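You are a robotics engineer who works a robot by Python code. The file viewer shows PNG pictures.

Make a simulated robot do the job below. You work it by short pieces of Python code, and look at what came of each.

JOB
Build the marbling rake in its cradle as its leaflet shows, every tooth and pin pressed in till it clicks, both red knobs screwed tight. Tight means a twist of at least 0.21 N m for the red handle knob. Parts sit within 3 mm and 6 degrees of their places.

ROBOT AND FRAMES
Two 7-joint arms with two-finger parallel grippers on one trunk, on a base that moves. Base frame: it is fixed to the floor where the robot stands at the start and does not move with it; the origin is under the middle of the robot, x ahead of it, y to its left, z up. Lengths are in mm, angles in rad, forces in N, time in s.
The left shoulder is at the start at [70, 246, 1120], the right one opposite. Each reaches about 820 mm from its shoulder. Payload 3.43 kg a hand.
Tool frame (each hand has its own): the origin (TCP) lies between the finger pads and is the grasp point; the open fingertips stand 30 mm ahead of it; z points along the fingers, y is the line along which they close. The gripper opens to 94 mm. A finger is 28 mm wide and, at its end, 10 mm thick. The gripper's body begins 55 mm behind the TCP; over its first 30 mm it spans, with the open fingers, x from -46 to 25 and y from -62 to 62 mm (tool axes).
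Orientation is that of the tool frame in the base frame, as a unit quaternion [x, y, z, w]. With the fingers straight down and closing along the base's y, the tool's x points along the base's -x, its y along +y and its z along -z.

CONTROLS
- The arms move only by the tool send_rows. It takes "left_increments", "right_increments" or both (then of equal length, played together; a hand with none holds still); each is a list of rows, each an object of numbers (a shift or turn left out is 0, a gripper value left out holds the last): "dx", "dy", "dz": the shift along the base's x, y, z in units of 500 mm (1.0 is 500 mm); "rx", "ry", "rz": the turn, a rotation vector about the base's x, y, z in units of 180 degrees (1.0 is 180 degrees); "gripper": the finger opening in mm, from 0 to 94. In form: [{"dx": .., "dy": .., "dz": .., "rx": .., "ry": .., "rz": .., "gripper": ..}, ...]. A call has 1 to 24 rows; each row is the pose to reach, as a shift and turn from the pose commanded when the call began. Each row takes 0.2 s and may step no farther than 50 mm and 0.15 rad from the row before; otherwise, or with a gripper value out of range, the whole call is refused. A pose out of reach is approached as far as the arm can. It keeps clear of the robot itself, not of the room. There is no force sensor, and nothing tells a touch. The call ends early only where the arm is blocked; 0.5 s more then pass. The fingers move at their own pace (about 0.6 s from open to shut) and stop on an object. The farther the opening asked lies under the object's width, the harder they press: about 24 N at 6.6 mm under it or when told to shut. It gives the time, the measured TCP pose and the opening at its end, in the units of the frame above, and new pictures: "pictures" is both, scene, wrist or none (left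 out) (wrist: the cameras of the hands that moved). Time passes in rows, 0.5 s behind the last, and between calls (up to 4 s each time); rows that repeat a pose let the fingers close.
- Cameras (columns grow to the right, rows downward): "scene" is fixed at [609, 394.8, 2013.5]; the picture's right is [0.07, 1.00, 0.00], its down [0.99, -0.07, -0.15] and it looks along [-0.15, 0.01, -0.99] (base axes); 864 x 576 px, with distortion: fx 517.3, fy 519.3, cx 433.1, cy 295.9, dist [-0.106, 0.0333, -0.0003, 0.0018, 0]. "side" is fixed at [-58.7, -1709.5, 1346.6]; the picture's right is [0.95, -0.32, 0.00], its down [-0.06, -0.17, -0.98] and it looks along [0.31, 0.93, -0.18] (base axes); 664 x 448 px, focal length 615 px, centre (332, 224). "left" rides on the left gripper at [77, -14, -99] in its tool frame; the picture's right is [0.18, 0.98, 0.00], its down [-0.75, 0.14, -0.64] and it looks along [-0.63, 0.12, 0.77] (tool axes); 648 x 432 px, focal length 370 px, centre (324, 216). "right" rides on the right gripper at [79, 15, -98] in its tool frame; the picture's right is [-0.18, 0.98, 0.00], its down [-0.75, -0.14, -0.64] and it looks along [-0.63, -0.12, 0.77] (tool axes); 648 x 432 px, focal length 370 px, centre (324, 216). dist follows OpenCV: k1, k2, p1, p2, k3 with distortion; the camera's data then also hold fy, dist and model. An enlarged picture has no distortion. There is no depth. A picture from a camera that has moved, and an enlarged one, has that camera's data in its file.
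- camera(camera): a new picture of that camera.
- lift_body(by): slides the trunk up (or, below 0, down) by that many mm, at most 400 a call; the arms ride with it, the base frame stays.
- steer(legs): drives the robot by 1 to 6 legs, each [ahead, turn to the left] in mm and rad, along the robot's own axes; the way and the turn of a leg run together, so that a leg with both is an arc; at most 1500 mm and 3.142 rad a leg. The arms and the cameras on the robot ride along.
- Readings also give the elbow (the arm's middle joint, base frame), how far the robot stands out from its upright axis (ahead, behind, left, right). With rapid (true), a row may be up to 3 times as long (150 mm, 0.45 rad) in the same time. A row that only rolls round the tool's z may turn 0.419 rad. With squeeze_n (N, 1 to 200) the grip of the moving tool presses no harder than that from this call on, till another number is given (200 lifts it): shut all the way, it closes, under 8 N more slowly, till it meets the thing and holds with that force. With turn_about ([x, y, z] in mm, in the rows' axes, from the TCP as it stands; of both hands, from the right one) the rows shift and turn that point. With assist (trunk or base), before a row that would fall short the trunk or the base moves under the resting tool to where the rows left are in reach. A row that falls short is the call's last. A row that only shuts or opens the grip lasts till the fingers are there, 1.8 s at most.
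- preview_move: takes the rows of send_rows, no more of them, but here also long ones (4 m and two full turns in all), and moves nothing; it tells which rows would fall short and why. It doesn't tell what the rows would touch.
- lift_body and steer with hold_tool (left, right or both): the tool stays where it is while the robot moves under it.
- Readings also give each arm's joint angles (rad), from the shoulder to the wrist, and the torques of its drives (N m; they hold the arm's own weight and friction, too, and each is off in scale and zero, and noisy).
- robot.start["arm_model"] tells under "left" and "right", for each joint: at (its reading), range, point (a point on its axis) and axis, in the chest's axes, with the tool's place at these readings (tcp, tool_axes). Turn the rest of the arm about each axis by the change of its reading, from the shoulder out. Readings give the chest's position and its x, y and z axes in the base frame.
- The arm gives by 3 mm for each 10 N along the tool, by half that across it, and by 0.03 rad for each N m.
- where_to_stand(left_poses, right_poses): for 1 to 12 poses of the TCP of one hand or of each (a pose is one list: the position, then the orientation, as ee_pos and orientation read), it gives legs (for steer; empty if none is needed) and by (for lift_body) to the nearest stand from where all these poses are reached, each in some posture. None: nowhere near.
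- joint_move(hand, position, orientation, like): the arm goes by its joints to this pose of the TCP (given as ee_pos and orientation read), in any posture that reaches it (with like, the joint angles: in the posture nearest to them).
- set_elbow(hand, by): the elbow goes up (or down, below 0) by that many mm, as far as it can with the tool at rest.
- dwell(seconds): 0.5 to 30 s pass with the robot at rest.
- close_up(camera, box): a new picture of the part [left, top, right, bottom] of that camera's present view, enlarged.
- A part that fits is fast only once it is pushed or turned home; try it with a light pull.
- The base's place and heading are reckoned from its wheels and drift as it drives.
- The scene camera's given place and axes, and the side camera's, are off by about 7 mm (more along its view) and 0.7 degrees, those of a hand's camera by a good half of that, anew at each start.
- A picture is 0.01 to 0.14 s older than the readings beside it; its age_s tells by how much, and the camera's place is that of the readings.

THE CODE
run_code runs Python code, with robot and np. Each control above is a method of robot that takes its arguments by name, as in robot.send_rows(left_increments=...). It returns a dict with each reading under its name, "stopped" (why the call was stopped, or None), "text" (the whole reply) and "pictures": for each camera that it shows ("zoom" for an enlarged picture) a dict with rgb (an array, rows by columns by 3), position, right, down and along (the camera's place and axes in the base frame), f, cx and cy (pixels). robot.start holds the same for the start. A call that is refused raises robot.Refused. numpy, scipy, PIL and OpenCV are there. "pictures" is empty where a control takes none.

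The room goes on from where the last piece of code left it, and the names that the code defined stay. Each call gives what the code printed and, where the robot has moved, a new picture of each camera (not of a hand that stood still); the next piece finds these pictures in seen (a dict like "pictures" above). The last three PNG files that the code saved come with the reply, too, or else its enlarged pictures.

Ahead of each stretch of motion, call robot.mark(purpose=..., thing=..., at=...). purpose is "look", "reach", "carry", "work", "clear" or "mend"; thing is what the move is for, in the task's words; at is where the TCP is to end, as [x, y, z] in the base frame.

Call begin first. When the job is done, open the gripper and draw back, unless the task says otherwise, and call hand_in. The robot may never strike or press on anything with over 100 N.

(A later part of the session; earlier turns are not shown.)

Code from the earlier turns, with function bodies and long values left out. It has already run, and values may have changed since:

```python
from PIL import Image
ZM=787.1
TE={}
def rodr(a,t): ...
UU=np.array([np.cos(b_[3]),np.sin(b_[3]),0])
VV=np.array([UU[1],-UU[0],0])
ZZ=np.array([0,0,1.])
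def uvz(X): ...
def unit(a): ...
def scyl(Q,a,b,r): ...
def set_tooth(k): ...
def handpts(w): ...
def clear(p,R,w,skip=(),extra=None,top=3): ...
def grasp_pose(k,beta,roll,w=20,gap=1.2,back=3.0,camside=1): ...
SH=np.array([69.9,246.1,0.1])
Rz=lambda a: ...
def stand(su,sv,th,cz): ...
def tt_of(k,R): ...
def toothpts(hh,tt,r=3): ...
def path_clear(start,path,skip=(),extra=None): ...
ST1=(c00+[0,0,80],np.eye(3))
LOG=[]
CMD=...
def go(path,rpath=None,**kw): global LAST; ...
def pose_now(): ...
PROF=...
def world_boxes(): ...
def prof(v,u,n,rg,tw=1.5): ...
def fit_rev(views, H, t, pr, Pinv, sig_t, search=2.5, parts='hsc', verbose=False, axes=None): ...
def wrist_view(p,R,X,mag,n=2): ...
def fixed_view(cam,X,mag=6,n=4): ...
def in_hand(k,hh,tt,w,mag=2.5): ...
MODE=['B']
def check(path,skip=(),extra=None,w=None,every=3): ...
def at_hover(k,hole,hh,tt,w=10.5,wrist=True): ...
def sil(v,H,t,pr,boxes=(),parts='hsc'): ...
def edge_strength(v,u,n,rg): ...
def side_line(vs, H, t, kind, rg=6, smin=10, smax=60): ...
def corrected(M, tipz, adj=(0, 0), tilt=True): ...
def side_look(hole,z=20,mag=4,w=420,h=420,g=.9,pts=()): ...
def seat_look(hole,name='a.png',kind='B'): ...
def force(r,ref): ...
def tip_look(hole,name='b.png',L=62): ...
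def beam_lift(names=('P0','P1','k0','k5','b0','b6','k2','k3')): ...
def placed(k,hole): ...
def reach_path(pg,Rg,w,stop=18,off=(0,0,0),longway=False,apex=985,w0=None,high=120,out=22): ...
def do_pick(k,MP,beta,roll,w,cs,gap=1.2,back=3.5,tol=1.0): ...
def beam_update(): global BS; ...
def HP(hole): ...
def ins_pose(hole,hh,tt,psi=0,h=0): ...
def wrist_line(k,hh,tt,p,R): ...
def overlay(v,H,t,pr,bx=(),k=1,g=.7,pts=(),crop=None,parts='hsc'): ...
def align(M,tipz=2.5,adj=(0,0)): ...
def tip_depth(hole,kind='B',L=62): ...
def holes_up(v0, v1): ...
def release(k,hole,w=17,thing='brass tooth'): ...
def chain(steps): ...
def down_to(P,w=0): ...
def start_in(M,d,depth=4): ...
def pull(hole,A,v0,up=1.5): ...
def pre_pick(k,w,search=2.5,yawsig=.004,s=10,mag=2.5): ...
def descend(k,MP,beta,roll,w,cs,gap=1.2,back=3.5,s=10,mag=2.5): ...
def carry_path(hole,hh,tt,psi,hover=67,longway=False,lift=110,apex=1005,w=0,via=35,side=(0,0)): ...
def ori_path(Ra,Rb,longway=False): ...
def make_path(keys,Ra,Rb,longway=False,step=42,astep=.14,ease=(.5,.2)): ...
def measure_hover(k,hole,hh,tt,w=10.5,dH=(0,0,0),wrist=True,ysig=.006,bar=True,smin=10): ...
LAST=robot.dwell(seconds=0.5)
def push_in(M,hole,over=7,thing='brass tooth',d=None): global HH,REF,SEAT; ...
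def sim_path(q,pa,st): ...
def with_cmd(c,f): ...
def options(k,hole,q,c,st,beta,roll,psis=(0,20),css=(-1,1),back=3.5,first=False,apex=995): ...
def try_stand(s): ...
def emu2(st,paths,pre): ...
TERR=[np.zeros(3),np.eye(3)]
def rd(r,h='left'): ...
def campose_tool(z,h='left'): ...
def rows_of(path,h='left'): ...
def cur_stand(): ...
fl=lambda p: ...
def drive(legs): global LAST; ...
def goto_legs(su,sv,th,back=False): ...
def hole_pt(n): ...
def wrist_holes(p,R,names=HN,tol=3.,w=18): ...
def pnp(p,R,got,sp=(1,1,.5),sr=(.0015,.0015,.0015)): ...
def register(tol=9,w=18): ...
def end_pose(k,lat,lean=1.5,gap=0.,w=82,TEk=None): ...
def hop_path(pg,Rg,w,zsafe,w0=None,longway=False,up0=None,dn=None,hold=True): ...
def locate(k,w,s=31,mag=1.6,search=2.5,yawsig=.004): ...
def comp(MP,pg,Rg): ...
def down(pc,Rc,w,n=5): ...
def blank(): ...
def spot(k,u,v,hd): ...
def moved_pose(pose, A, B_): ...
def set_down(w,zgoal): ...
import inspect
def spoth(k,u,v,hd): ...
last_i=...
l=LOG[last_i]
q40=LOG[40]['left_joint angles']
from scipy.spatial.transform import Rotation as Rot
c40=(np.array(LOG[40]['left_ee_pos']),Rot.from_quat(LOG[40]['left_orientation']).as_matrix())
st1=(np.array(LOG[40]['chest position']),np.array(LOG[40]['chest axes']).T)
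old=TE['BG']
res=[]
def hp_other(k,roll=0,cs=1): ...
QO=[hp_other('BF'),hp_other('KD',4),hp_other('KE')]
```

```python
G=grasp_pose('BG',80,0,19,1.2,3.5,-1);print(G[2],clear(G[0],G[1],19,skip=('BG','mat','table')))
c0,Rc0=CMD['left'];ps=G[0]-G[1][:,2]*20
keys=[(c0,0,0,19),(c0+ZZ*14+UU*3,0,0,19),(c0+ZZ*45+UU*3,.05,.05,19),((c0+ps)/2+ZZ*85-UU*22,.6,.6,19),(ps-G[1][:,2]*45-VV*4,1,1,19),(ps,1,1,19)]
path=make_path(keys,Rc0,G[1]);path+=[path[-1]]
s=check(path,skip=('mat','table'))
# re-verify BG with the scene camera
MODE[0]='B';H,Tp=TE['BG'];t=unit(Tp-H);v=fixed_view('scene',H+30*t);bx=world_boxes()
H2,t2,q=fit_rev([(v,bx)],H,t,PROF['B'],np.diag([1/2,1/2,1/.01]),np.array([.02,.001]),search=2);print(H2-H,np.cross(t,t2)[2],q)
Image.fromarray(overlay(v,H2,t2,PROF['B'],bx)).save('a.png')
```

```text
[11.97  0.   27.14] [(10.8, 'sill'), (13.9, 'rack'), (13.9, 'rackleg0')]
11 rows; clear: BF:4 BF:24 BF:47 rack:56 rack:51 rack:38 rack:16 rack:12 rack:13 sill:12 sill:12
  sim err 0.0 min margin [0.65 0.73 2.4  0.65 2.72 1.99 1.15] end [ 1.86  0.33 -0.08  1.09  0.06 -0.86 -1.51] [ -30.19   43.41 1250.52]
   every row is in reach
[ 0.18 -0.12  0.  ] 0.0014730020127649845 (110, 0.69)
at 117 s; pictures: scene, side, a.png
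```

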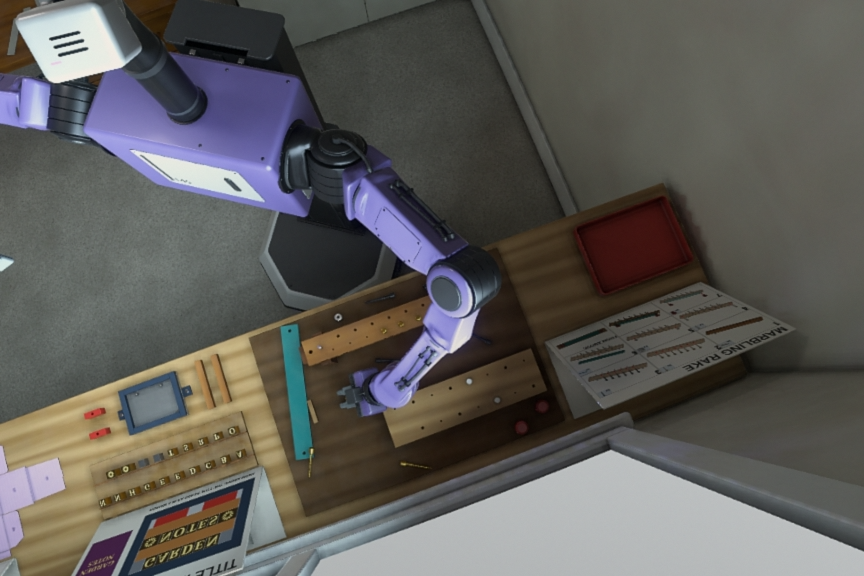

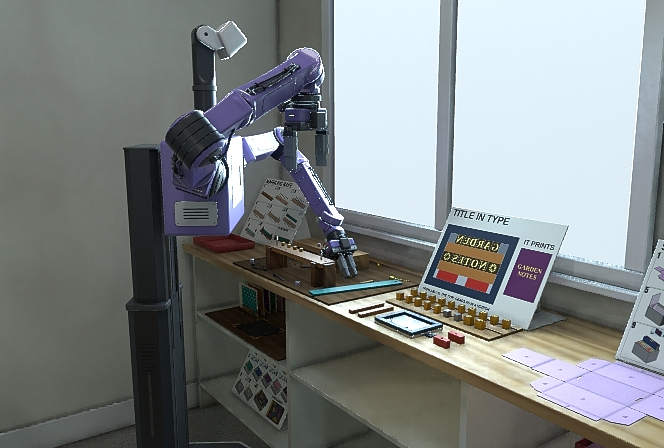

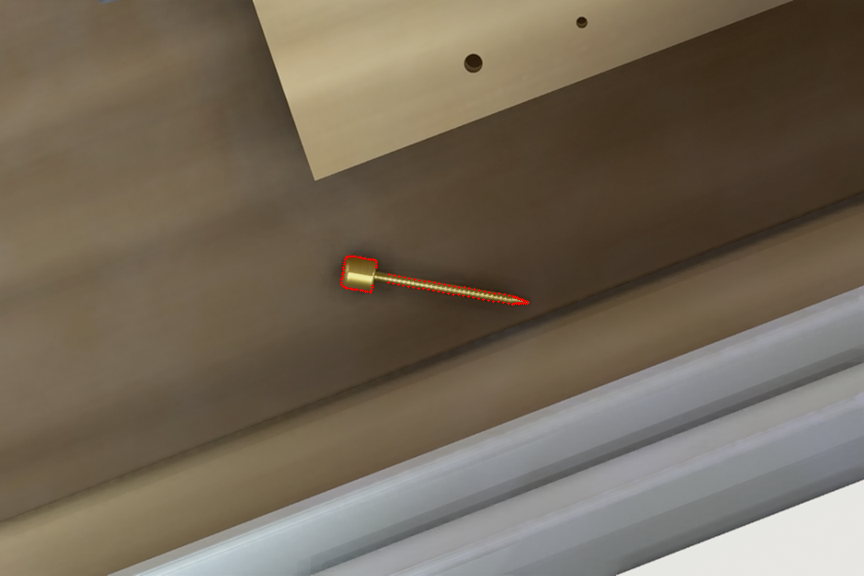

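```python
robot.mark(purpose='reach',thing='brass tooth',at=fl(G[0]))
go(path);MP=pre_pick('BG',18.6,s=15);print(force(LAST,LOG[-2]))
```

```text
t 119.0 stop None | uvz [-78.24 294.44 839.5 ] read-cmd [-1.66  1.59  0.16] [-2.  4. -2.] w 18.7 
  q [1.869, 0.335, -0.084, 1.1, 0.072, -0.857, -1.522] tau [21.27, -2.42, -0.05, -4.01, -0.17, 0.03, 0.03] elbow [ -29.   41. 1250.] chest [109.5, 44.7, 1200.3]
pose-cmd [-1.62  1.89  0.06] [-2.5  3.6 -1.6] tooth shift [ 1.21  0.45 -0.  ] yaw mrad 2.7 (75, 0.95)
[ -6.6  -2.3 -11.4]
at 119 s; pictures: scene, left, side, a.png
```

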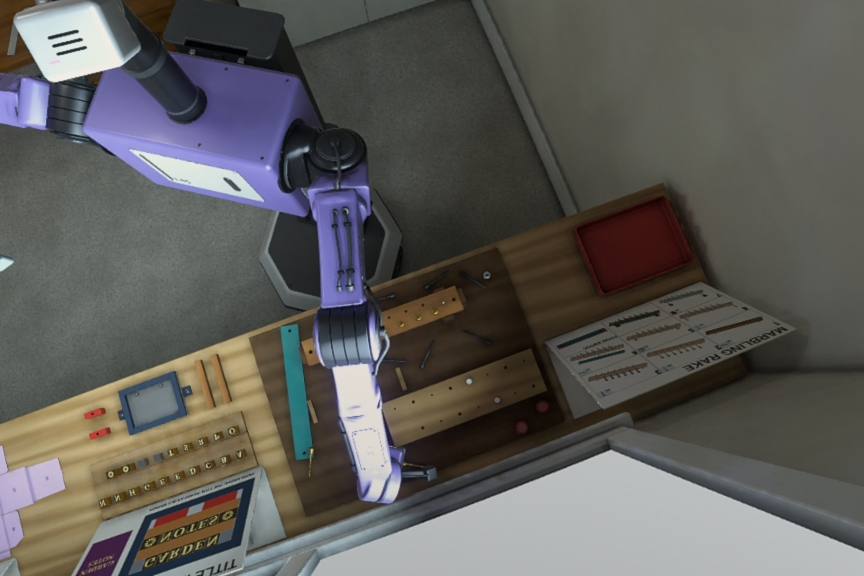

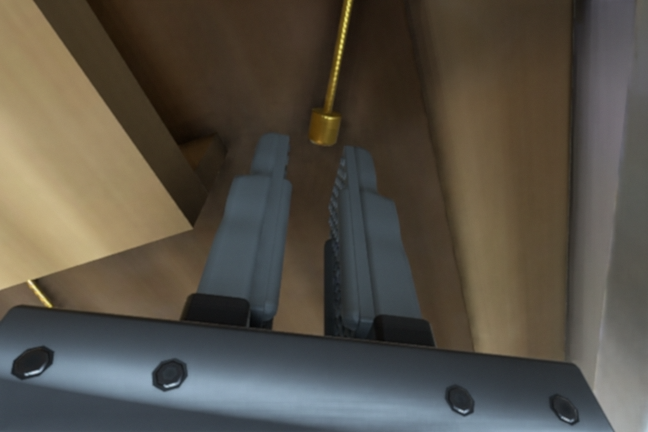

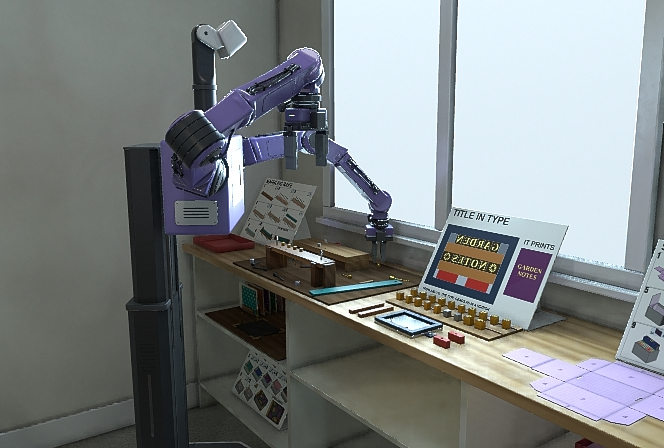

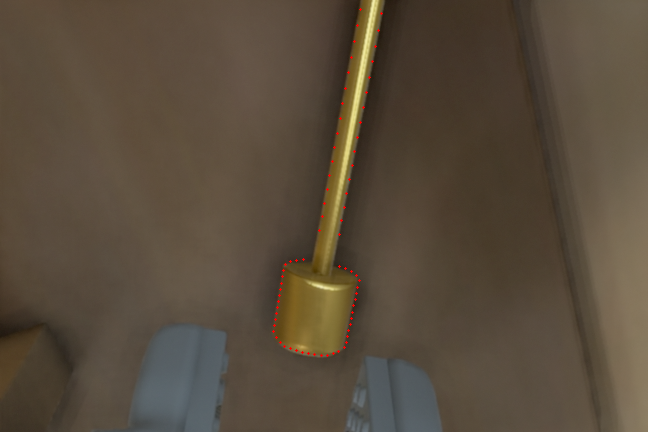

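```python
HH,TT=do_pick('BG',MP,80,0,19,-1,gap=1.2,back=3.5)
p,R=pose_now();A=[p+R@HH,p+R@(HH+68*TT)];print(uvz(A[0]),uvz(A[1]))
Bg=spoth('BG',-170,80,107);pb,Rb=moved_pose((p,R),A,Bg)
t=unit(Bg[1]-Bg[0]);dR=rodr(t,np.radians(4));pb=Bg[0]+dR@(pb-Bg[0])+ZZ*.8;Rb=dR@Rb
print(clear(pb,Rb,18,skip=('BG',),top=5))
c0,Rc0=CMD['left'];pbc=pb+ZZ*3
keys=[(c0,0,0,0),(c0+ZZ*18,0,0,0),(c0+ZZ*50-UU*8-VV*2,0,0,0),(c0+ZZ*85-UU*45-VV*45,.2,.2,0),(pbc+ZZ*85+VV*35,.9,.9,0),(pbc+ZZ*40+VV*4,1,1,0),(pbc,1,1,0)]
path=make_path(keys,Rc0,Rb);path+=[path[-1]]
s=check(path,skip=('BG','mat','table'),extra=toothpts(HH,TT,1.5),w=11);blank()
```

```text
t 120.4 stop None | uvz [-79.74 298.38 820.2 ] read-cmd [-0.77  0.94  0.84] [ 4. -0. -3.] w 18.7 
  q [1.796, 0.332, -0.07, 1.033, 0.072, -0.843, -1.522] tau [21.45, -3.07, -0.21, -4.21, -0.05, 0.04, 0.07] elbow [ -32.   47. 1235.] chest [109.5, 44.7, 1200.3]
head in tool [11.49 -0.95 27.52] wanted [11.97  0.   27.14] (69, 0.88)
t 120.9 stop None | uvz [-79.83 298.35 820.2 ] read-cmd [-0.77  0.84  0.84] [ 1. -3. -4.] w 10.6 
  q [1.794, 0.332, -0.068, 1.031, 0.072, -0.845, -1.522] tau [22.24, -2.22, -0.38, -4.02, -0.03, -0.07, 0.06] elbow [ -32.   47. 1235.] chest [109.4, 44.7, 1200.3]
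[-66.74 305.47 793.44] [ -8.33 339.82 787.78]
[(1.1, 'mat'), (6.2, 'table'), (13.9, 'beam'), (15.2, 'leg-1'), (21.6, 'stop-1')]
12 rows; clear: sill:9 sill:19 rack:24 rack:26 rack:28 rack:32 rack:39 leg-1:41 leg-1:31 beam:22 beam:16 beam:16
  sim err 0.0 min margin [0.7  0.3  2.44 0.73 2.63 1.97 1.49] end [ 2.09 -0.09 -0.01  1.74  0.16 -0.53 -0.81] [-128.63  -26.72 1316.65]
   every row is in reach
at 121 s; pictures: scene, left, side, a.png
```

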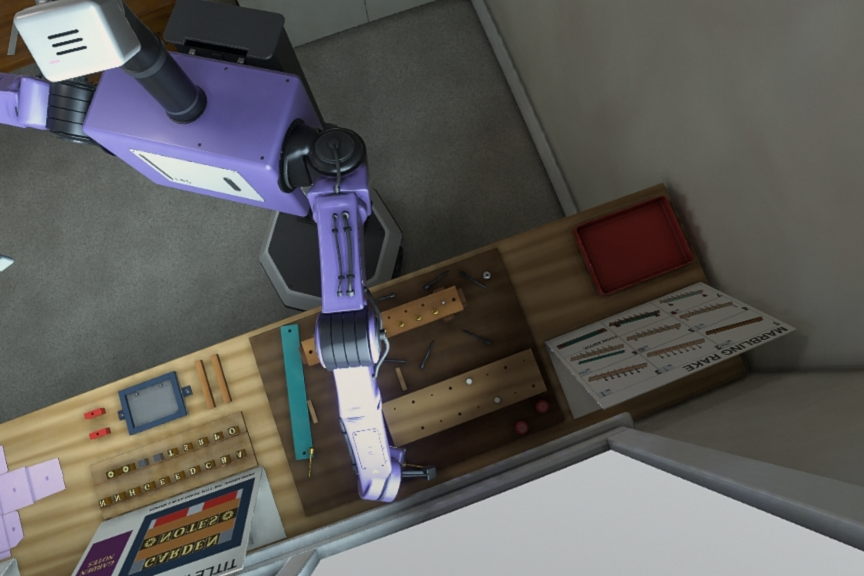

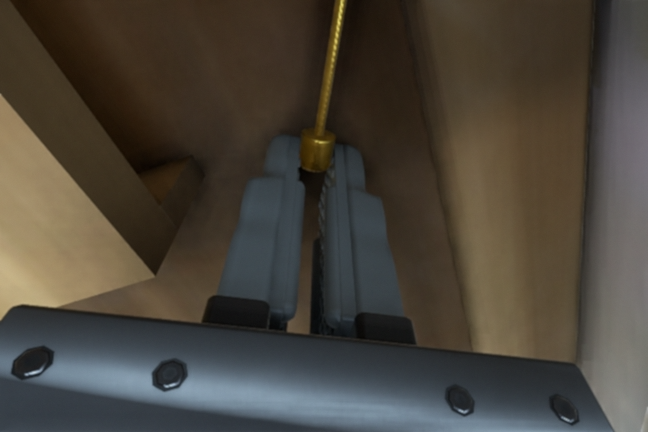

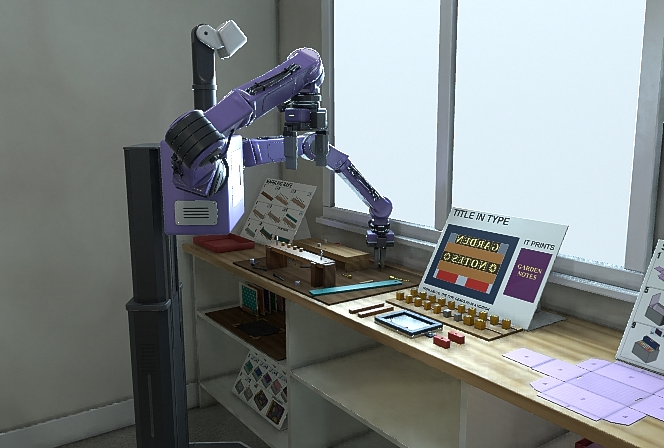

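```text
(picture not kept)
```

```python
robot.mark(purpose='carry',thing='brass tooth',at=fl(pb))
go(path)
p1,R1=pose_now();print('above goal',p1[2]-pb[2],'head',uvz(p1+R1@HH),'tip',uvz(p1+R1@(HH+68*TT)),clear(p1,R1,18,skip=('BG',),top=4));blank()
```

```text
t 123.7 stop None | uvz [-184.28   81.93  822.8 ] read-cmd [ 0.24 -0.06 -0.76] [-3.  2. -4.] w 10.6 
  q [2.08, -0.129, -0.038, 1.74, 0.279, -0.527, -0.902] tau [18.3, -0.11, -1.22, -2.41, -0.06, -0.19, 0.07] elbow [-140.  -36. 1315.] chest [109.3, 44.6, 1201.3]
above goal 2.543866543280501 head [-170.52   79.87  796.88] tip [-102.77   79.77  791.04] [(3.6, 'mat'), (8.7, 'table'), (15.4, 'beam'), (17.4, 'leg-1')]
at 124 s; pictures: scene, left, side, a.png
```

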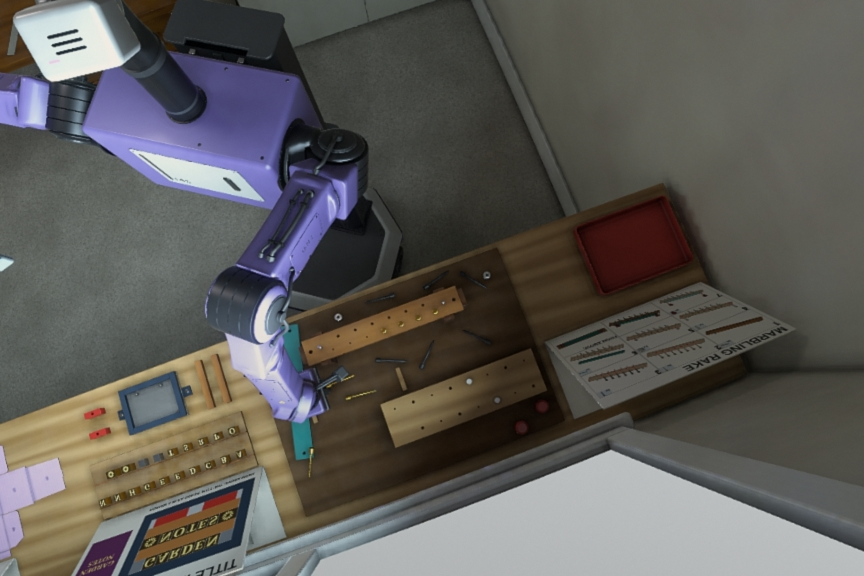

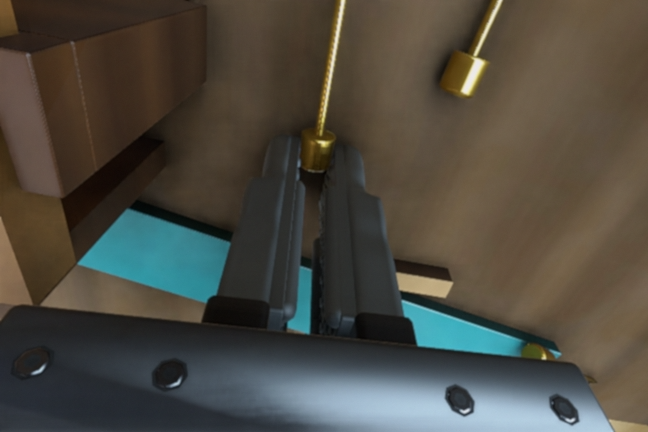

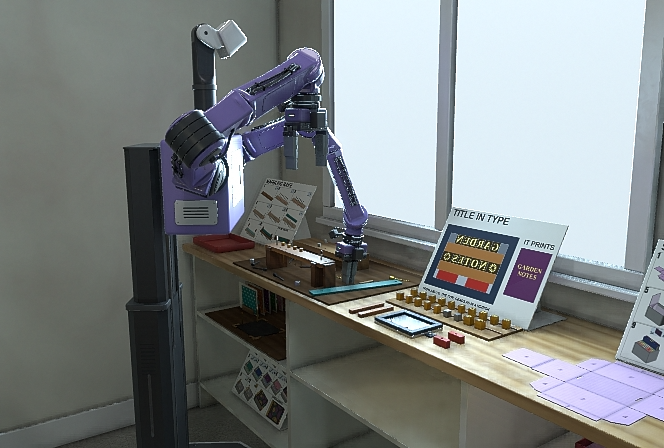

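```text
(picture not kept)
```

```python
c0,Rc=CMD['left'];c1=c0-ZZ*2.6
go([(c1,Rc,0),(c1,Rc,0),(c1,Rc,18)])
p2,R2=pose_now();print('above goal',p2[2]-pb[2])
H=p2+R2@HH;t=R2@TT;t=unit(t*[1,1,0]);TE['BG']=[H*[1,1,0]+ZZ*(ZM+6.5),(H+67.8*t)*[1,1,0]+ZZ*(ZM+.93)];set_tooth('BG');print(uvz(TE['BG'][0]),uvz(TE['BG'][1]))
stN=cur_stand();qN=LAST['left_joint angles'];cN=CMD['left']
for cs in (-1,1):
  for lw in (False,True):
    G=grasp_pose('BE',83.5,0,19,1.2,3.5,cs)
    pa=hop_path(G[0],G[1],19,900,longway=lw)
    q1,e,mg,sc,ez=sim_path(qN,pa,stN);print(cs,lw,len(pa),G[2].round(1),round(e,1),q1.round(2),mg.min().round(2),round(sc),clear(G[0],G[1],19,skip=('BE','mat','table')))
blank()
```

```text
t 124.5 stop None | uvz [-184.17   79.14  819.9 ] read-cmd [-2.46 -0.76 -1.06] [-3.  2. -4.] w 17.8 
  q [2.075, -0.129, -0.04, 1.74, 0.278, -0.52, -0.904] tau [19.33, 0.8, -0.94, -1.9, -0.06, -0.06, 0.04] elbow [-139.  -33. 1315.] chest [109.4, 44.5, 1201.3]
above goal -0.6261251292066845
[-169.51   78.08  793.57] [-101.71   77.96  788.  ]
-1 False 21 [12.1  0.  24.3] 0.0 [ 1.71  0.32  0.56  1.06 -0.45 -1.13 -2.38] 0.28 54 [(1.2, 'teal'), (34.8, 'rest0'), (52.2, 'sill')]
-1 True 36 [12.1  0.  24.3] 51.3 [ 1.63 -0.4  -0.78  1.06  1.39 -1.25  3.  ] 0.0 46 [(1.2, 'teal'), (34.8, 'rest0'), (52.2, 'sill')]
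1 False 14 [-12.1  -0.   24.3] 0.0 [ 1.8  -0.06 -0.1   1.06  0.44 -1.01  0.3 ] 0.28 50 [(1.2, 'teal'), (34.8, 'rest0'), (72.8, 'title')]
1 True 43 [-12.1  -0.   24.3] 630.7 [ 0.86  0.44  2.33  1.06 -1.58 -2.03 -3.  ] 0.0 54 [(1.2, 'teal'), (34.8, 'rest0'), (72.8, 'title')]
at 125 s; pictures: scene, left, side, a.png
```

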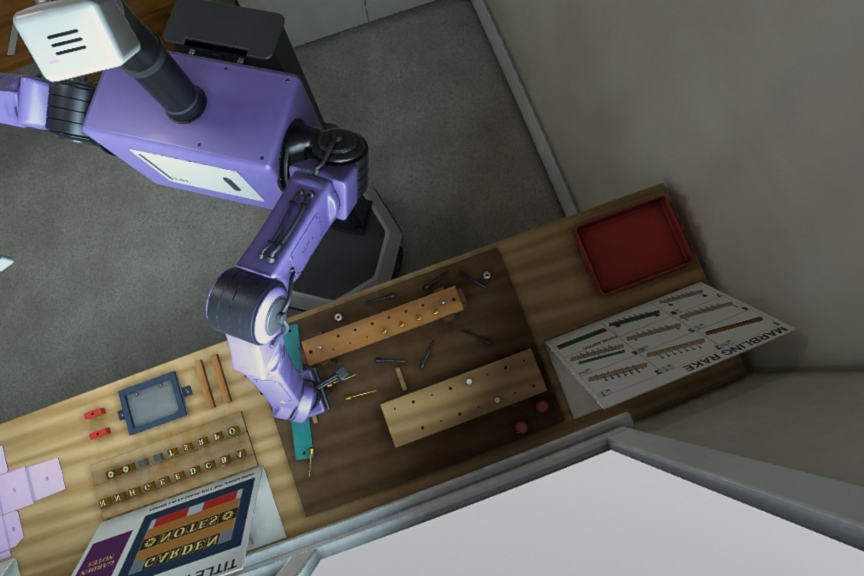

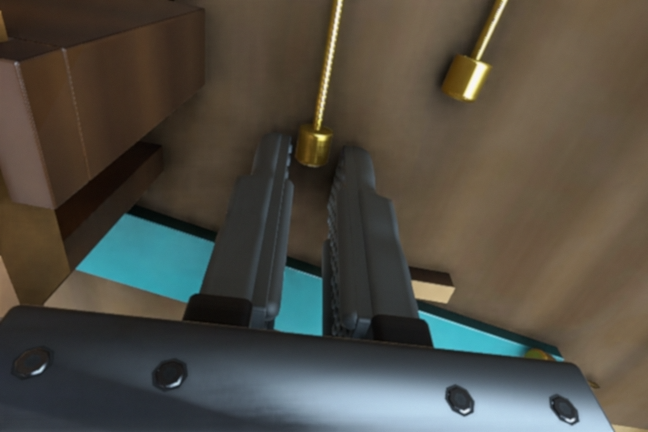

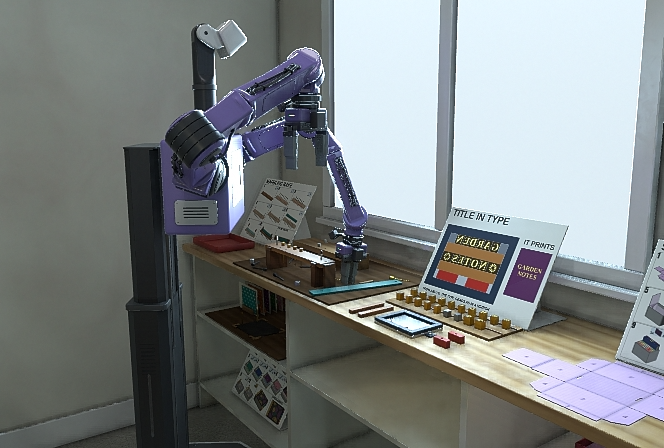

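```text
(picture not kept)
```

```python
legs=goto_legs(78,-410,16.6,back=True);print(legs)
c2,Rb2=stand(78,-410,16.6,1200);st1=(c2,Rb2)
def ride(pose,stA,stB): 
    dR=stB[1]@stA[1].T;return (stB[0]+dR@(pose[0]-stA[0]),dR@pose[1])
for cs in (-1,1):
    G=grasp_pose('BE',83.5,0,19,1.2,3.5,cs);tt=tt_of('BE',G[1])
    pa=hop_path(G[0],G[1],19,900);q1,e,mg,sc,ez=sim_path(qN,pa,stN)
    up=make_path([(G[0],0,0,0),(G[0]+ZZ*40,0,0,0),(G[0]+ZZ*190-VV*60,1,1,0)],G[1],G[1]);q2,e,mg,sc,ez=sim_path(q1,up,stN)
    P1=ride(up[-1][:2],stN,st1);print('cs',cs,'after drive',uvz(P1[0]).round())
    for hole,psi in (('b0',-20),('b2',0),('b1',0)):
      for lw in (False,True):
        pb,Rb=ins_pose(hole,G[2],tt,psi,67)
        mid=(P1[0]+pb)/2;mid[2]=1020
        pc=make_path([(P1[0],0,0,0),(mid,.55,.6,0),(pb+ZZ*35,1,1,0),(pb,1,1,0),(pb-ZZ*67,1,1,0)],P1[1],Rb,lw)
        q3,e,mg,sc,ez=sim_path(q2,pc,st1);print('  ',hole,psi,lw,len(pc),round(e,1),q3.round(2),mg.min().round(2),round(sc),round(ez))
```

```text
[[0, 0.6759852574164449], [-119.00017308695513, 0], [0, -0.378777948315423]]
cs -1 after drive [ -90.   29. 1016.]
   b0 -20 False 28 0.0 [ 1.82 -0.01  0.16  2.02 -0.67  2.03 -0.84] 0.09 6 1243
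   b0 -20 True 31 5.4 [ 1.84 -0.19  0.08  2.02 -2.33 -2.01 -2.47] 0.0 45 1248
   b2 0 False 29 0.0 [ 1.83 -0.11  0.11  2.06 -2.   -2.1  -2.4 ] 0.14 54 1245
   b2 0 True 31 39.3 [ 1.83 -0.08  0.12  2.06 -0.31  2.11 -0.72] 0.0 -5 1244
   b1 0 False 29 0.0 [ 1.82 -0.14  0.2   2.   -1.95 -2.08 -2.5 ] 0.2 47 1244
   b1 0 True 31 57.3 [ 1.82 -0.12  0.21  2.   -0.24  2.09 -0.78] 0.0 -5 1243
cs 1 after drive [ -90.   29. 1016.]
   b0 -20 False 28 0.0 [ 1.65  0.5   0.48  2.02 -0.99  1.9   1.91] 0.17 30 1194
   b0 -20 True 31 199.9 [ 1.74 -0.4  -0.23  2.03 -0.05  1.94 -3.  ] 0.0 -1 1216
   b2 0 False 29 156.7 [ 1.77 -0.4  -0.16  2.06  0.29  1.78 -3.  ] 0.0 -6 1226
   b2 0 True 31 0.0 [ 1.81  0.04  0.18  2.06 -0.45  2.17  2.28] 0.03 0 1240
   b1 0 False 29 192.6 [ 1.8  -0.4  -0.09  2.    0.38  1.75 -3.  ] 0.0 -6 1232
   b1 0 True 31 10.6 [ 1.8  -0.04  0.25  2.   -0.33  2.14  2.26] 0.0 -5 1238
at 125 s; pictures: none, as the robot has not moved
```

```python
G=grasp_pose('BE',83.5,0,19,1.2,3.5,1);tt=tt_of('BE',G[1])
pb,Rb=ins_pose('b0',G[2],tt,-20,0);qb=np.array([1.65,0.5,0.48,2.02,-0.99,1.9,1.91])
o=options('BF','b1',qb,(pb,Rb),st1,83.5,0,psis=(0,))
o2=options('BG','b2',o[0]['q'],o[0]['c'],st1,83.5,4,psis=(0,))
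MODE[0]='B';H,Tp=TE['BE'];t=unit(Tp-H);v=fixed_view('scene',H+30*t);bx=world_boxes()
H2,t2,q=fit_rev([(v,bx)],H,t,PROF['B'],np.diag([1/2,1/2,1/.01]),np.array([.02,.001]),search=2);print(H2-H,np.cross(t,t2)[2],q)
Image.fromarray(overlay(v,H2,t2,PROF['B'],bx)).save('a.png')
c0,Rc0=CMD['left'];ps=G[0]-G[1][:,2]*20
keys=[(c0,0,0,18),(c0+ZZ*14,0,0,18),(c0+ZZ*45+VV*8,.04,.04,18),((c0+ps)/2+ZZ*60,.55,.55,19),(ps-G[1][:,2]*22,1,1,19),(ps,1,1,19)]
path=make_path(keys,Rc0,G[1]);path+=[path[-1]]
s=check(path,skip=('mat','table'))
```

```text
BF b1 {'n': 44, 'cs': 1, 'lw': False, 'lw2': False, 'psi': 0, 'mg': array([0.62, 0.38, 1.84, 0.27, 0.92, 0.7 , 0.75]), 'sc': 75, 'ez': 1162, 'q': array([ 1.79,  0.  ,  0.27,  2.  , -0.38,  2.16,  2.21])}
  BF b1 {'n': 64, 'cs': -1, 'lw': False, 'lw2': True, 'psi': 0, 'mg': array([0.62, 0.14, 1.42, 0.27, 1.45, 0.79, 0.9 ]), 'sc': 38, 'ez': 1137, 'q': array([ 1.83, -0.16,  0.19,  2.  , -0.2 ,  2.07, -0.74])}
  BF b1 {'n': 81, 'cs': -1, 'lw': True, 'lw2': True, 'psi': 0, 'mg': array([0.49, 0.18, 2.09, 0.27, 0.73, 0.78, 0.49]), 'sc': 25, 'ez': 1175, 'q': array([ 1.82, -0.13,  0.2 ,  2.  , -1.95, -2.09, -2.5 ])}
  BG b2 {'n': 45, 'cs': 1, 'lw': False, 'lw2': False, 'psi': 0, 'mg': array([0.68, 0.43, 1.72, 0.2 , 1.06, 0.63, 0.81]), 'sc': 83, 'ez': 1166, 'q': array([ 1.78,  0.17,  0.24,  2.06, -0.59,  2.23,  2.13])}
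  BG b2 {'n': 63, 'cs': -1, 'lw': False, 'lw2': True, 'psi': 0, 'mg': array([0.63, 0.18, 1.26, 0.2 , 1.62, 0.7 , 0.81]), 'sc': 49, 'ez': 1129, 'q': array([ 1.83, -0.14,  0.1 ,  2.06, -0.26,  2.09, -0.67])}
[ 0.01  0.08 -0.  ] -0.0035798364622476597 (111, 0.69)
12 rows; clear: BG:5 BG:26 BG:45 rest0:52 rest0:57 rest0:59 BE:52 BE:38 BE:29 BE:18 BE:11 BE:11
  sim err 0.0 min margin [0.78 0.27 2.43 0.75 2.35 1.81 2.13] end [ 1.85 -0.08 -0.12  1.09  0.47 -1.03  0.3 ] [-134.97   -6.89 1253.97]
   every row is in reach
at 125 s; pictures: scene, side, a.png
```

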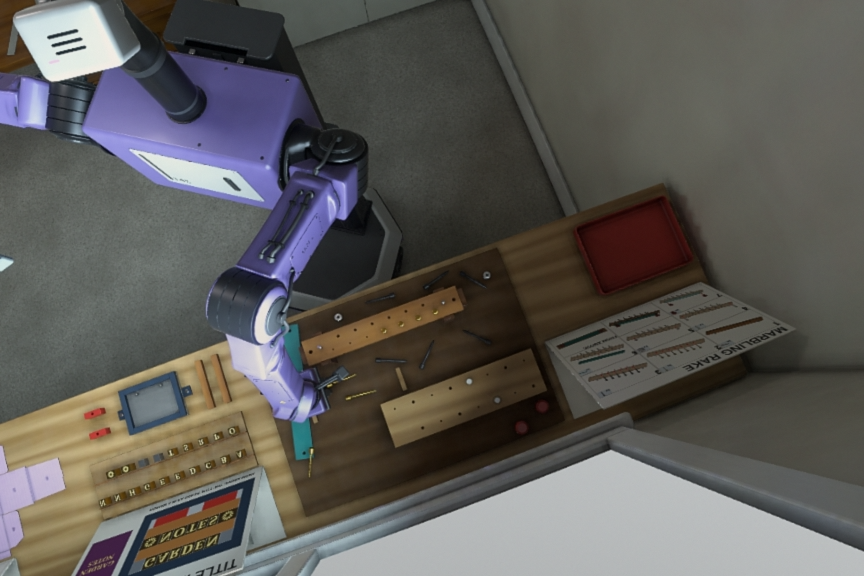

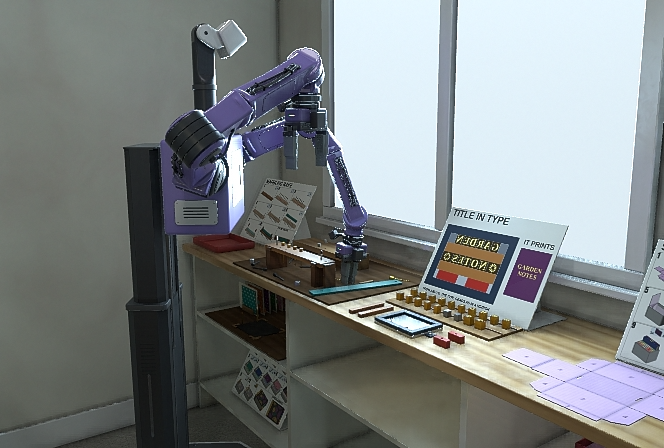

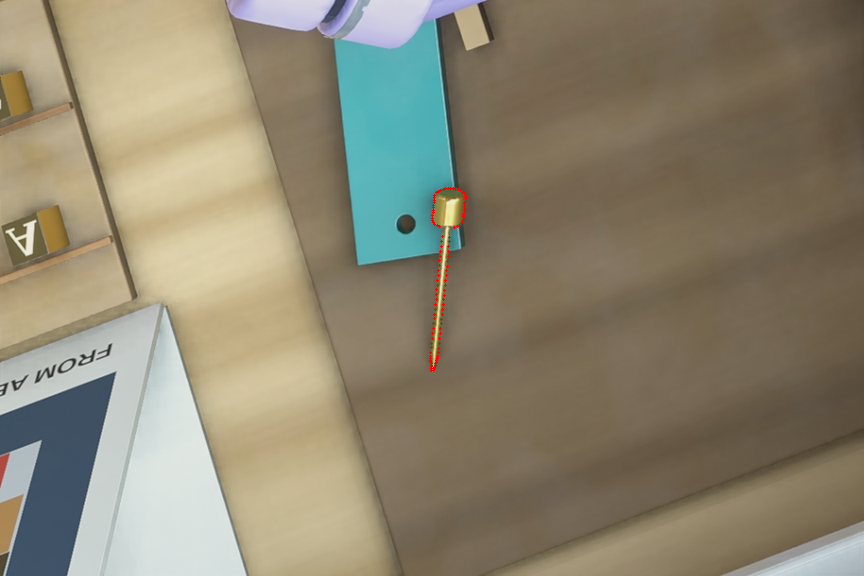

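```python
robot.mark(purpose='reach',thing='brass tooth',at=fl(G[0]))
go(path);MP=pre_pick('BE',18.6,s=15)
```

```text
t 127.3 stop None | uvz [-249.52  197.06  846.3 ] read-cmd [-1.47  1.21 -1.2 ] [ 1. -2.  0.] w 18.5 
  q [1.845, -0.178, -0.274, 1.107, 0.712, -1.052, 0.19] tau [22.49, -0.55, -2.35, -3.82, 0.09, -0.06, 0.03] elbow [-153.  -23. 1250.] chest [108.3, 43.4, 1200.4]
pose-cmd [-2.01  0.83 -0.87] [ 0.4 -1.3 -0.7] tooth shift [ 0.45 -0.61 -0.  ] yaw mrad -1.7 (50, 0.6)
at 127 s; pictures: scene, left, side, a.png
```

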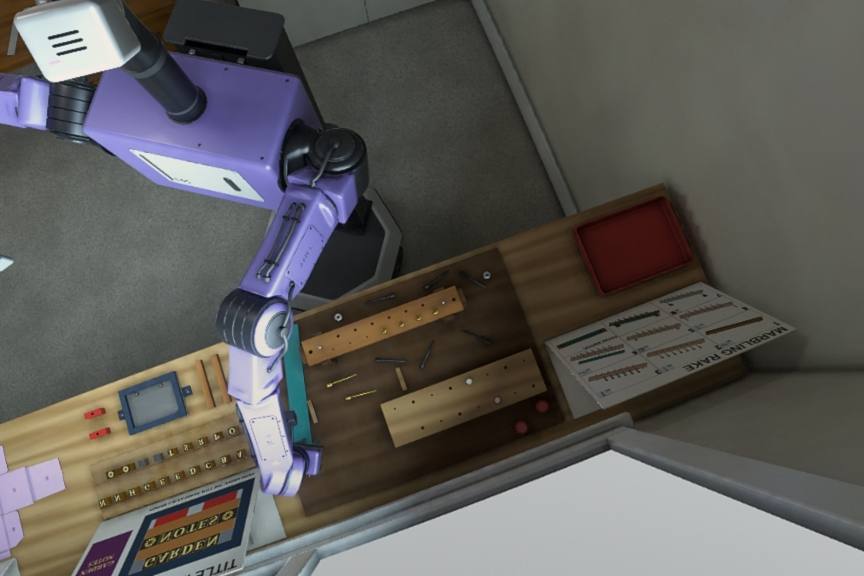

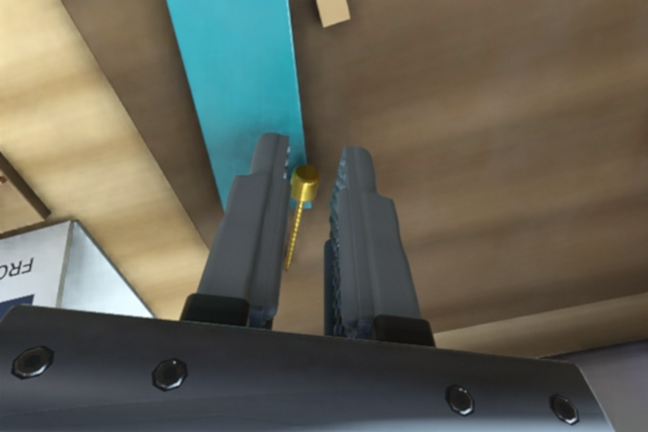

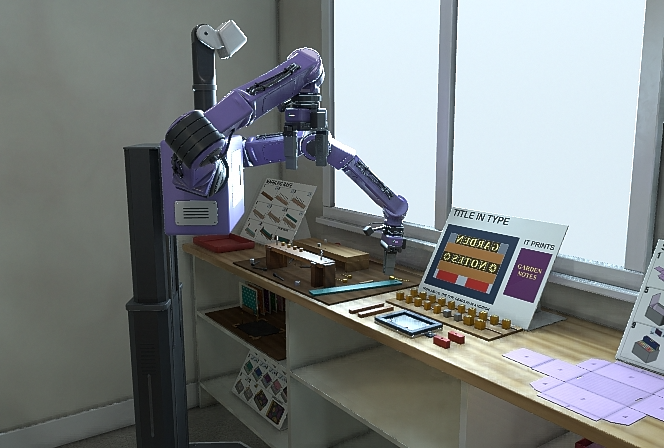

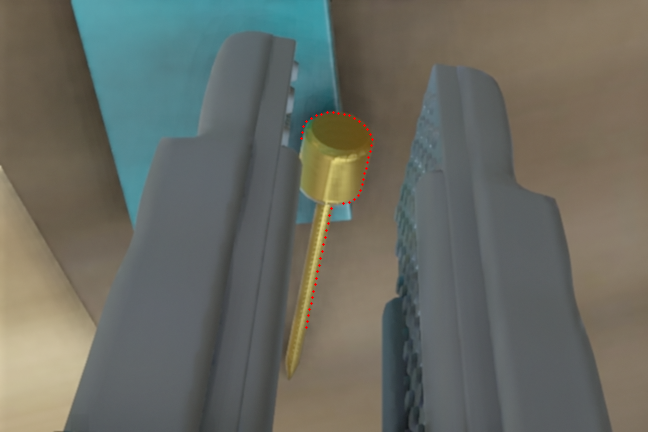

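```python
HH,TT=do_pick('BE',MP,83.5,0,19,1,gap=1.3,back=3.5)
TT=unit(TT+[0,0,-.025]);print(HH,TT)
c0,Rc0=CMD['left']
path=make_path([(c0,0,0,0),(c0+ZZ*40,0,0,0),(c0+ZZ*190-VV*60,1,1,0)],Rc0,Rc0)
s=check(path,skip=('BE','mat','table','teal'),extra=toothpts(HH,TT,1.5),w=11)
print(LAST['stands out']);blank()
```

```text
t 128.3 stop None | uvz [-252.62  196.97  827.1 ] read-cmd [-1.07 -0.74 -1.48] [ 1. -3. -1.] w 18.5 
  q [1.784, -0.175, -0.274, 1.052, 0.705, -1.044, 0.201] tau [22.71, 0.38, -1.99, -3.55, 0.0, 0.01, 0.03] elbow [-156.  -21. 1233.] chest [108.3, 43.6, 1200.4]
head in tool [-11.12   1.75  24.31] wanted [-12.13   0.    24.36] (98, 0.97)
t 128.8 stop None | uvz [-252.84  197.01  827.3 ] read-cmd [-0.97 -0.94 -1.28] [ 1. -3. -1.] w 10.6 
  q [1.784, -0.175, -0.274, 1.051, 0.703, -1.044, 0.201] tau [22.95, -0.7, -2.13, -3.49, -0.01, -0.12, 0.05] elbow [-156.  -21. 1233.] chest [108.2, 43.5, 1200.4]
[-11.12   0.    24.31] [-1.    0.    0.09]
7 rows; clear: rest0:39 rest0:55 rest0:86 title:94 title:94 title:94 title:94
  sim err 0.0 min margin [0.56 0.22 2.31 0.99 2.18 1.69 2.61] end [ 2.41 -0.14 -0.04  1.52  0.5  -1.17  0.39] [-112.99  -79.9  1394.3 ]
   every row is in reach
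[663.0, 272.0, 309.0, 591.0]
at 129 s; pictures: scene, left, side, a.png
```

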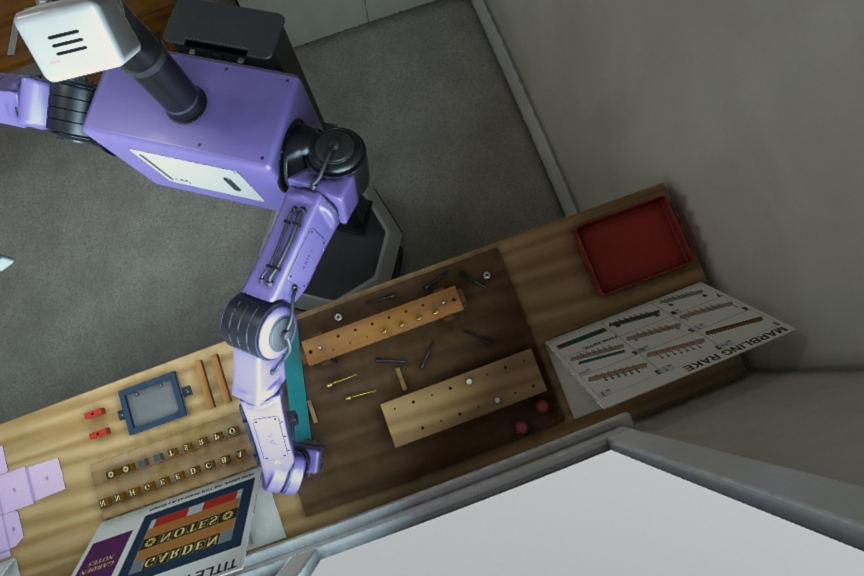

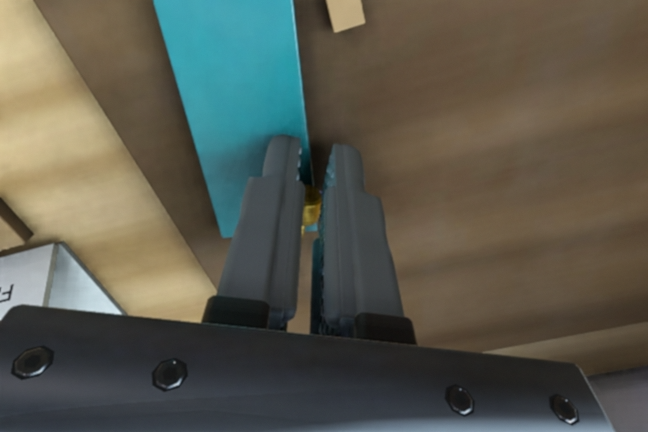

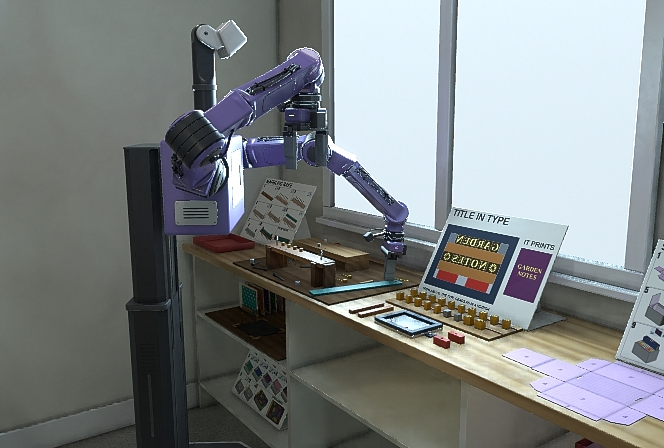

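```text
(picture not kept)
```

```python
legs=goto_legs(78,-410,16.6,back=True);print(legs)
c,Rb=cur_stand();c=c*[1,1,0];Rb=Rz(np.arctan2(Rb[1,0],Rb[0,0]));rel=(Rb.T@(path[-1][0]-c),Rb.T@path[-1][1]);out=[]
for L,a in legs:
    for i in range(8):
        Rb=Rz(a/8)@Rb;c=c+Rb[:,0]*L/8
        out.append((uvz(c+Rb@rel[0]).round(),clear(c+Rb@rel[0],Rb@rel[1],11,extra=toothpts(HH,TT),top=1)[0]))
print(out[::3]);m=min(o[1][0] for o in out);print(m)
if m>50:
    robot.mark(purpose='carry',thing='brass tooth',at=fl(ins_pose('b0',HH,TT,-20,0)[0]))
    go(path);drive(legs)
```

```text
[[0, 0.6718677130703528], [-117.51595406677531, 0], [0, -0.37466040396933087]]
[(array([-204.,  147., 1019.]), (147.4, 'title')), (array([ -58.,  147., 1019.]), (135.1, 'rack')), (array([  84.,  112., 1019.]), (129.5, 'pin0')), (array([ 126.,   63., 1019.]), (95.5, 'stud1')), (array([ 122.,   19., 1019.]), (85.9, 'stud1')), (array([ 119.,  -25., 1019.]), (82.1, 'stud1')), (array([  43.,    6., 1019.]), (103.2, 'BC')), (array([ -36.,   26., 1019.]), (107.2, 'BA'))]
82.1
t 130.7 stop None | uvz [-249.93  133.89 1016.5 ] read-cmd [-4.79  0.96 -2.08] [ 1. -3. -1.] w 10.6 
  q [2.423, -0.178, -0.065, 1.548, 0.552, -1.164, 0.358] tau [19.92, 2.09, -1.41, -4.47, -0.07, -0.21, 0.08] elbow [-118.  -89. 1393.] chest [109.5, 44.9, 1200.4]
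None [-0.4, 0.5, -0.001]
t 135.3 stop None | uvz [ -91.61   27.93 1018.4 ] read-cmd [-2.94 -0.54 -0.18] [ 1. -1. -0.] w 10.6 
  q [2.424, -0.176, -0.065, 1.548, 0.55, -1.164, 0.358] tau [19.73, 1.36, -1.59, -4.13, 0.01, -0.09, 0.09] elbow [ -26. -222. 1394.] chest [-2.0, 1.5, 1199.4]
at 135 s; pictures: scene, right, left, side
```

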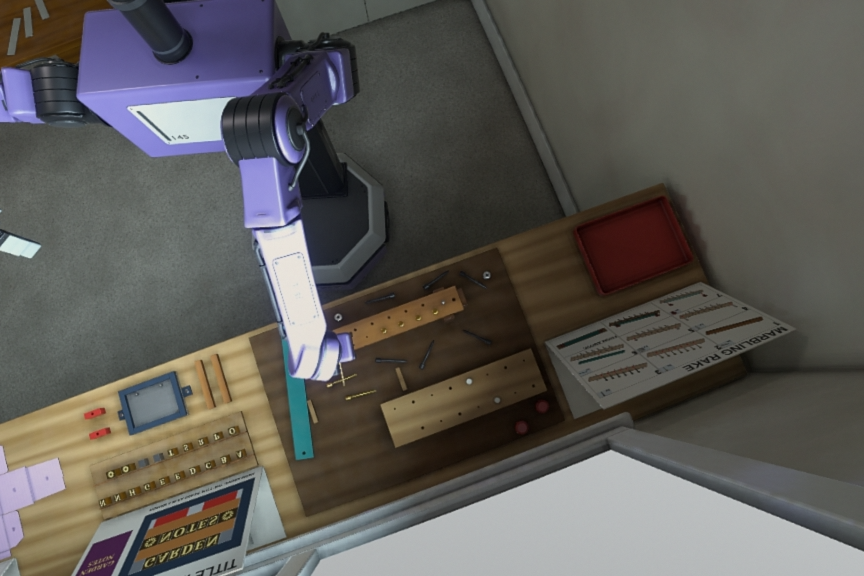

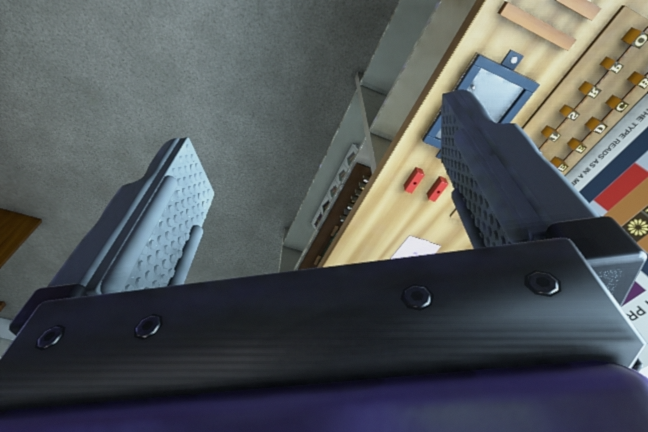

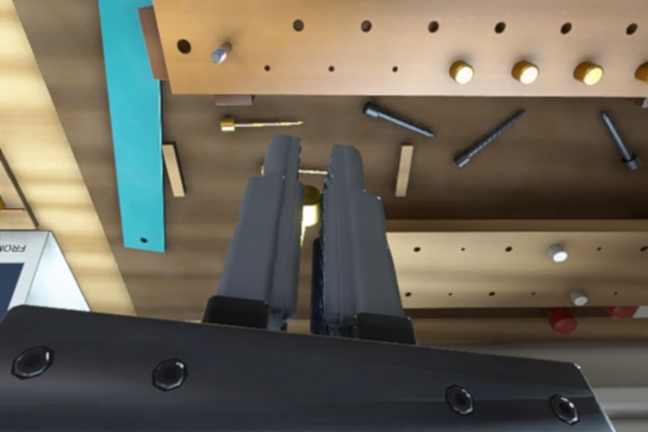

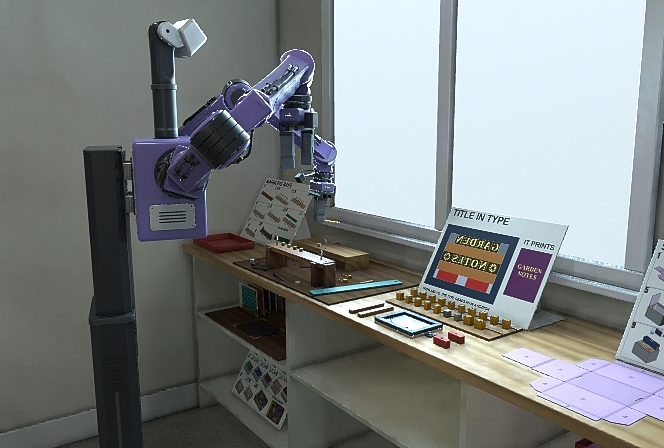

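```python
beam_update()
register(w=11)
print(TERR)
register(tol=3,w=11)
for k in ('BF','BG','KD','KE','KF','KA','KB','KC'):
    MODE[0]=k[0];H,Tp=TE[k];t=unit(Tp-H);v=fixed_view('scene',H+30*t);bx=world_boxes()
    try:
        H2,t2,q=fit_rev([(v,bx)],H,t,PROF[k[0]],np.diag([1/2,1/2,1/.01]),np.array([.04,.001]),search=3);print(k,(H2-H).round(1),round(np.cross(t,t2)[2],3),q)
    except Exception as e: print(k,e)
blank()
```

```text
bar shift [-0.46 -0.57  0.02] n 7 res 0.09
pnp ['P0', 'b0', 'b1', 'b2', 'k0', 'k1', 'k2', 'k3', 'k4', 'k5', 'ra1', 'ra2', 'ra3', 'ra5', 'rb1', 'rb2', 'rb3', 'rb5', 'T1'] shift [-0.1  -1.22 -1.16] rot mrad [-0.7 -0.9 -2.5] rms 0.6
shoulder [  78.91 -409.95 1199.71] base [-136.24 -548.38 1199.4 ]
[array([0.51, 0.09, 0.  ]), array([[ 1.,  0.,  0.],
       [-0.,  1.,  0.],
       [ 0.,  0.,  1.]])]
pnp ['P0', 'b0', 'b1', 'b2', 'k0', 'k1', 'k2', 'k3', 'k4', 'k5', 'ra1', 'ra2', 'ra3', 'ra5', 'rb1', 'rb2', 'rb3', 'rb5', 'T1'] shift [ 0.   -0.01 -1.17] rot mrad [-0.7 -0.9 -0. ] rms 0.6
shoulder [  78.91 -409.95 1199.71] base [-136.24 -548.38 1199.4 ]
BF [-0.7  1.9 -0. ] -0.003 (111, 0.84)
BG [-1.6  0.8 -0. ] 0.002 (111, 0.8)
KD [-0.2 -0.  -0. ] -0.0 (108, 0.84)
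KE [-0.8  0.4 -0. ] -0.005 (108, 0.79)
KF [-1.1  0.4 -0. ] 0.002 (108, 0.48)
KA [ 0.1 -0.4 -0. ] -0.002 (108, 0.68)
KB [-0.1 -0.1 -0. ] 0.0 (108, 0.63)
KC [-0.  -0.2 -0. ] 0.003 (108, 0.44)
at 135 s; pictures: a.png
```

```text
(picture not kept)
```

```python
def refit(k,search=3):
    MODE[0]=k[0];H,Tp=TE[k];t=unit(Tp-H);v=fixed_view('scene',H+30*t);bx=world_boxes()
    H2,t2,q=fit_rev([(v,bx)],H,t,PROF[k[0]],np.diag([1/2,1/2,1/.01]),np.array([.04,.001]),search=search);print(k,'moved',(H2-H).round(1),round(np.cross(t,t2)[2],3),q)
    if q[0]>70: TE[k]=[H2,H2+68*t2];set_tooth(k)
for k in ('BF','BG','KE','KF'): refit(k)
c0,Rc0=CMD['left'];pb,Rb=ins_pose('b0',HH,TT,-20,67)
for lw in (False,True):
  for dm in ((0,0,1020),(0,30,1020),(-30,30,1010),(30,30,1010)):
    mid=(c0+pb)/2+dm[0]*UU+dm[1]*VV;mid[2]=dm[2]
    pc=make_path([(c0,0,0,0),(mid,.55,.6,0),(pb+ZZ*35,1,1,0),(pb,1,1,0)],Rc0,Rb,lw)
    q3,e,mg,sc,ez=sim_path(LAST['left_joint angles'],pc,cur_stand());cl=min(path_clear(CMD['left'],[(a,b,11) for a,b,_ in pc],('BE','beam'),toothpts(HH,TT,1.5)))
    print(lw,dm,len(pc),round(e,1),q3.round(2),mg.round(2),round(sc),cl)
print(clear(*ins_pose('b0',HH,TT,-20,0),17,skip=('BE',),top=4));blank()
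```

```text
BF moved [-0.6  1.9 -0. ] -0.003 (111, 0.84)
BG moved [-1.6  0.8 -0. ] 0.002 (111, 0.79)
KE moved [-0.8  0.4 -0. ] -0.005 (108, 0.79)
KF moved [-1.1  0.4 -0. ] 0.002 (108, 0.49)
False (0, 0, 1020) 27 0.0 [ 1.83  0.6   0.49  2.19 -0.95  1.86  1.84] [0.28 0.23 2.07 0.17 1.92 1.   1.16] 25 (14.5, 'leg-1')
False (0, 30, 1020) 27 0.0 [ 1.81  0.63  0.51  2.19 -0.96  1.85  1.83] [0.33 0.23 2.05 0.21 1.91 1.01 1.18] 26 (14.5, 'leg-1')
False (-30, 30, 1010) 27 0.0 [ 1.86  0.55  0.45  2.19 -0.92  1.89  1.88] [0.36 0.21 2.11 0.23 1.94 0.97 1.12] 23 (14.5, 'leg-1')
False (30, 30, 1010) 27 0.0 [ 1.75  0.7   0.58  2.19 -0.99  1.81  1.77] [0.33 0.24 1.98 0.2  1.88 1.05 1.23] 29 (14.5, 'leg-1')
True (0, 0, 1020) 29 179.4 [ 2.02 -0.4  -0.09  2.19 -0.1   1.88 -3.  ] [0.27 0.   2.44 0.17 2.31 0.98 0.  ] 1 (11.6, 'stud-1')
True (0, 30, 1020) 29 179.4 [ 2.02 -0.4  -0.09  2.19 -0.1   1.88 -3.  ] [0.32 0.   2.45 0.21 2.28 0.98 0.  ] 3 (12.4, 'stud-1')
True (-30, 30, 1010) 29 179.4 [ 2.02 -0.4  -0.09  2.19 -0.1   1.88 -3.  ] [0.35 0.   2.42 0.22 2.32 0.98 0.  ] -2 (8.6, 'stud-1')
True (30, 30, 1010) 29 179.4 [ 2.02 -0.4  -0.09  2.19 -0.1   1.88 -3.  ] [0.33 0.   2.47 0.2  2.27 0.98 0.  ] 9 (14.5, 'leg-1')
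[(2.5, 'beam'), (3.6, 'stud-1'), (5.7, 'leg-1'), (43.7, 'stop-1')]
at 135 s; pictures: a.png
```

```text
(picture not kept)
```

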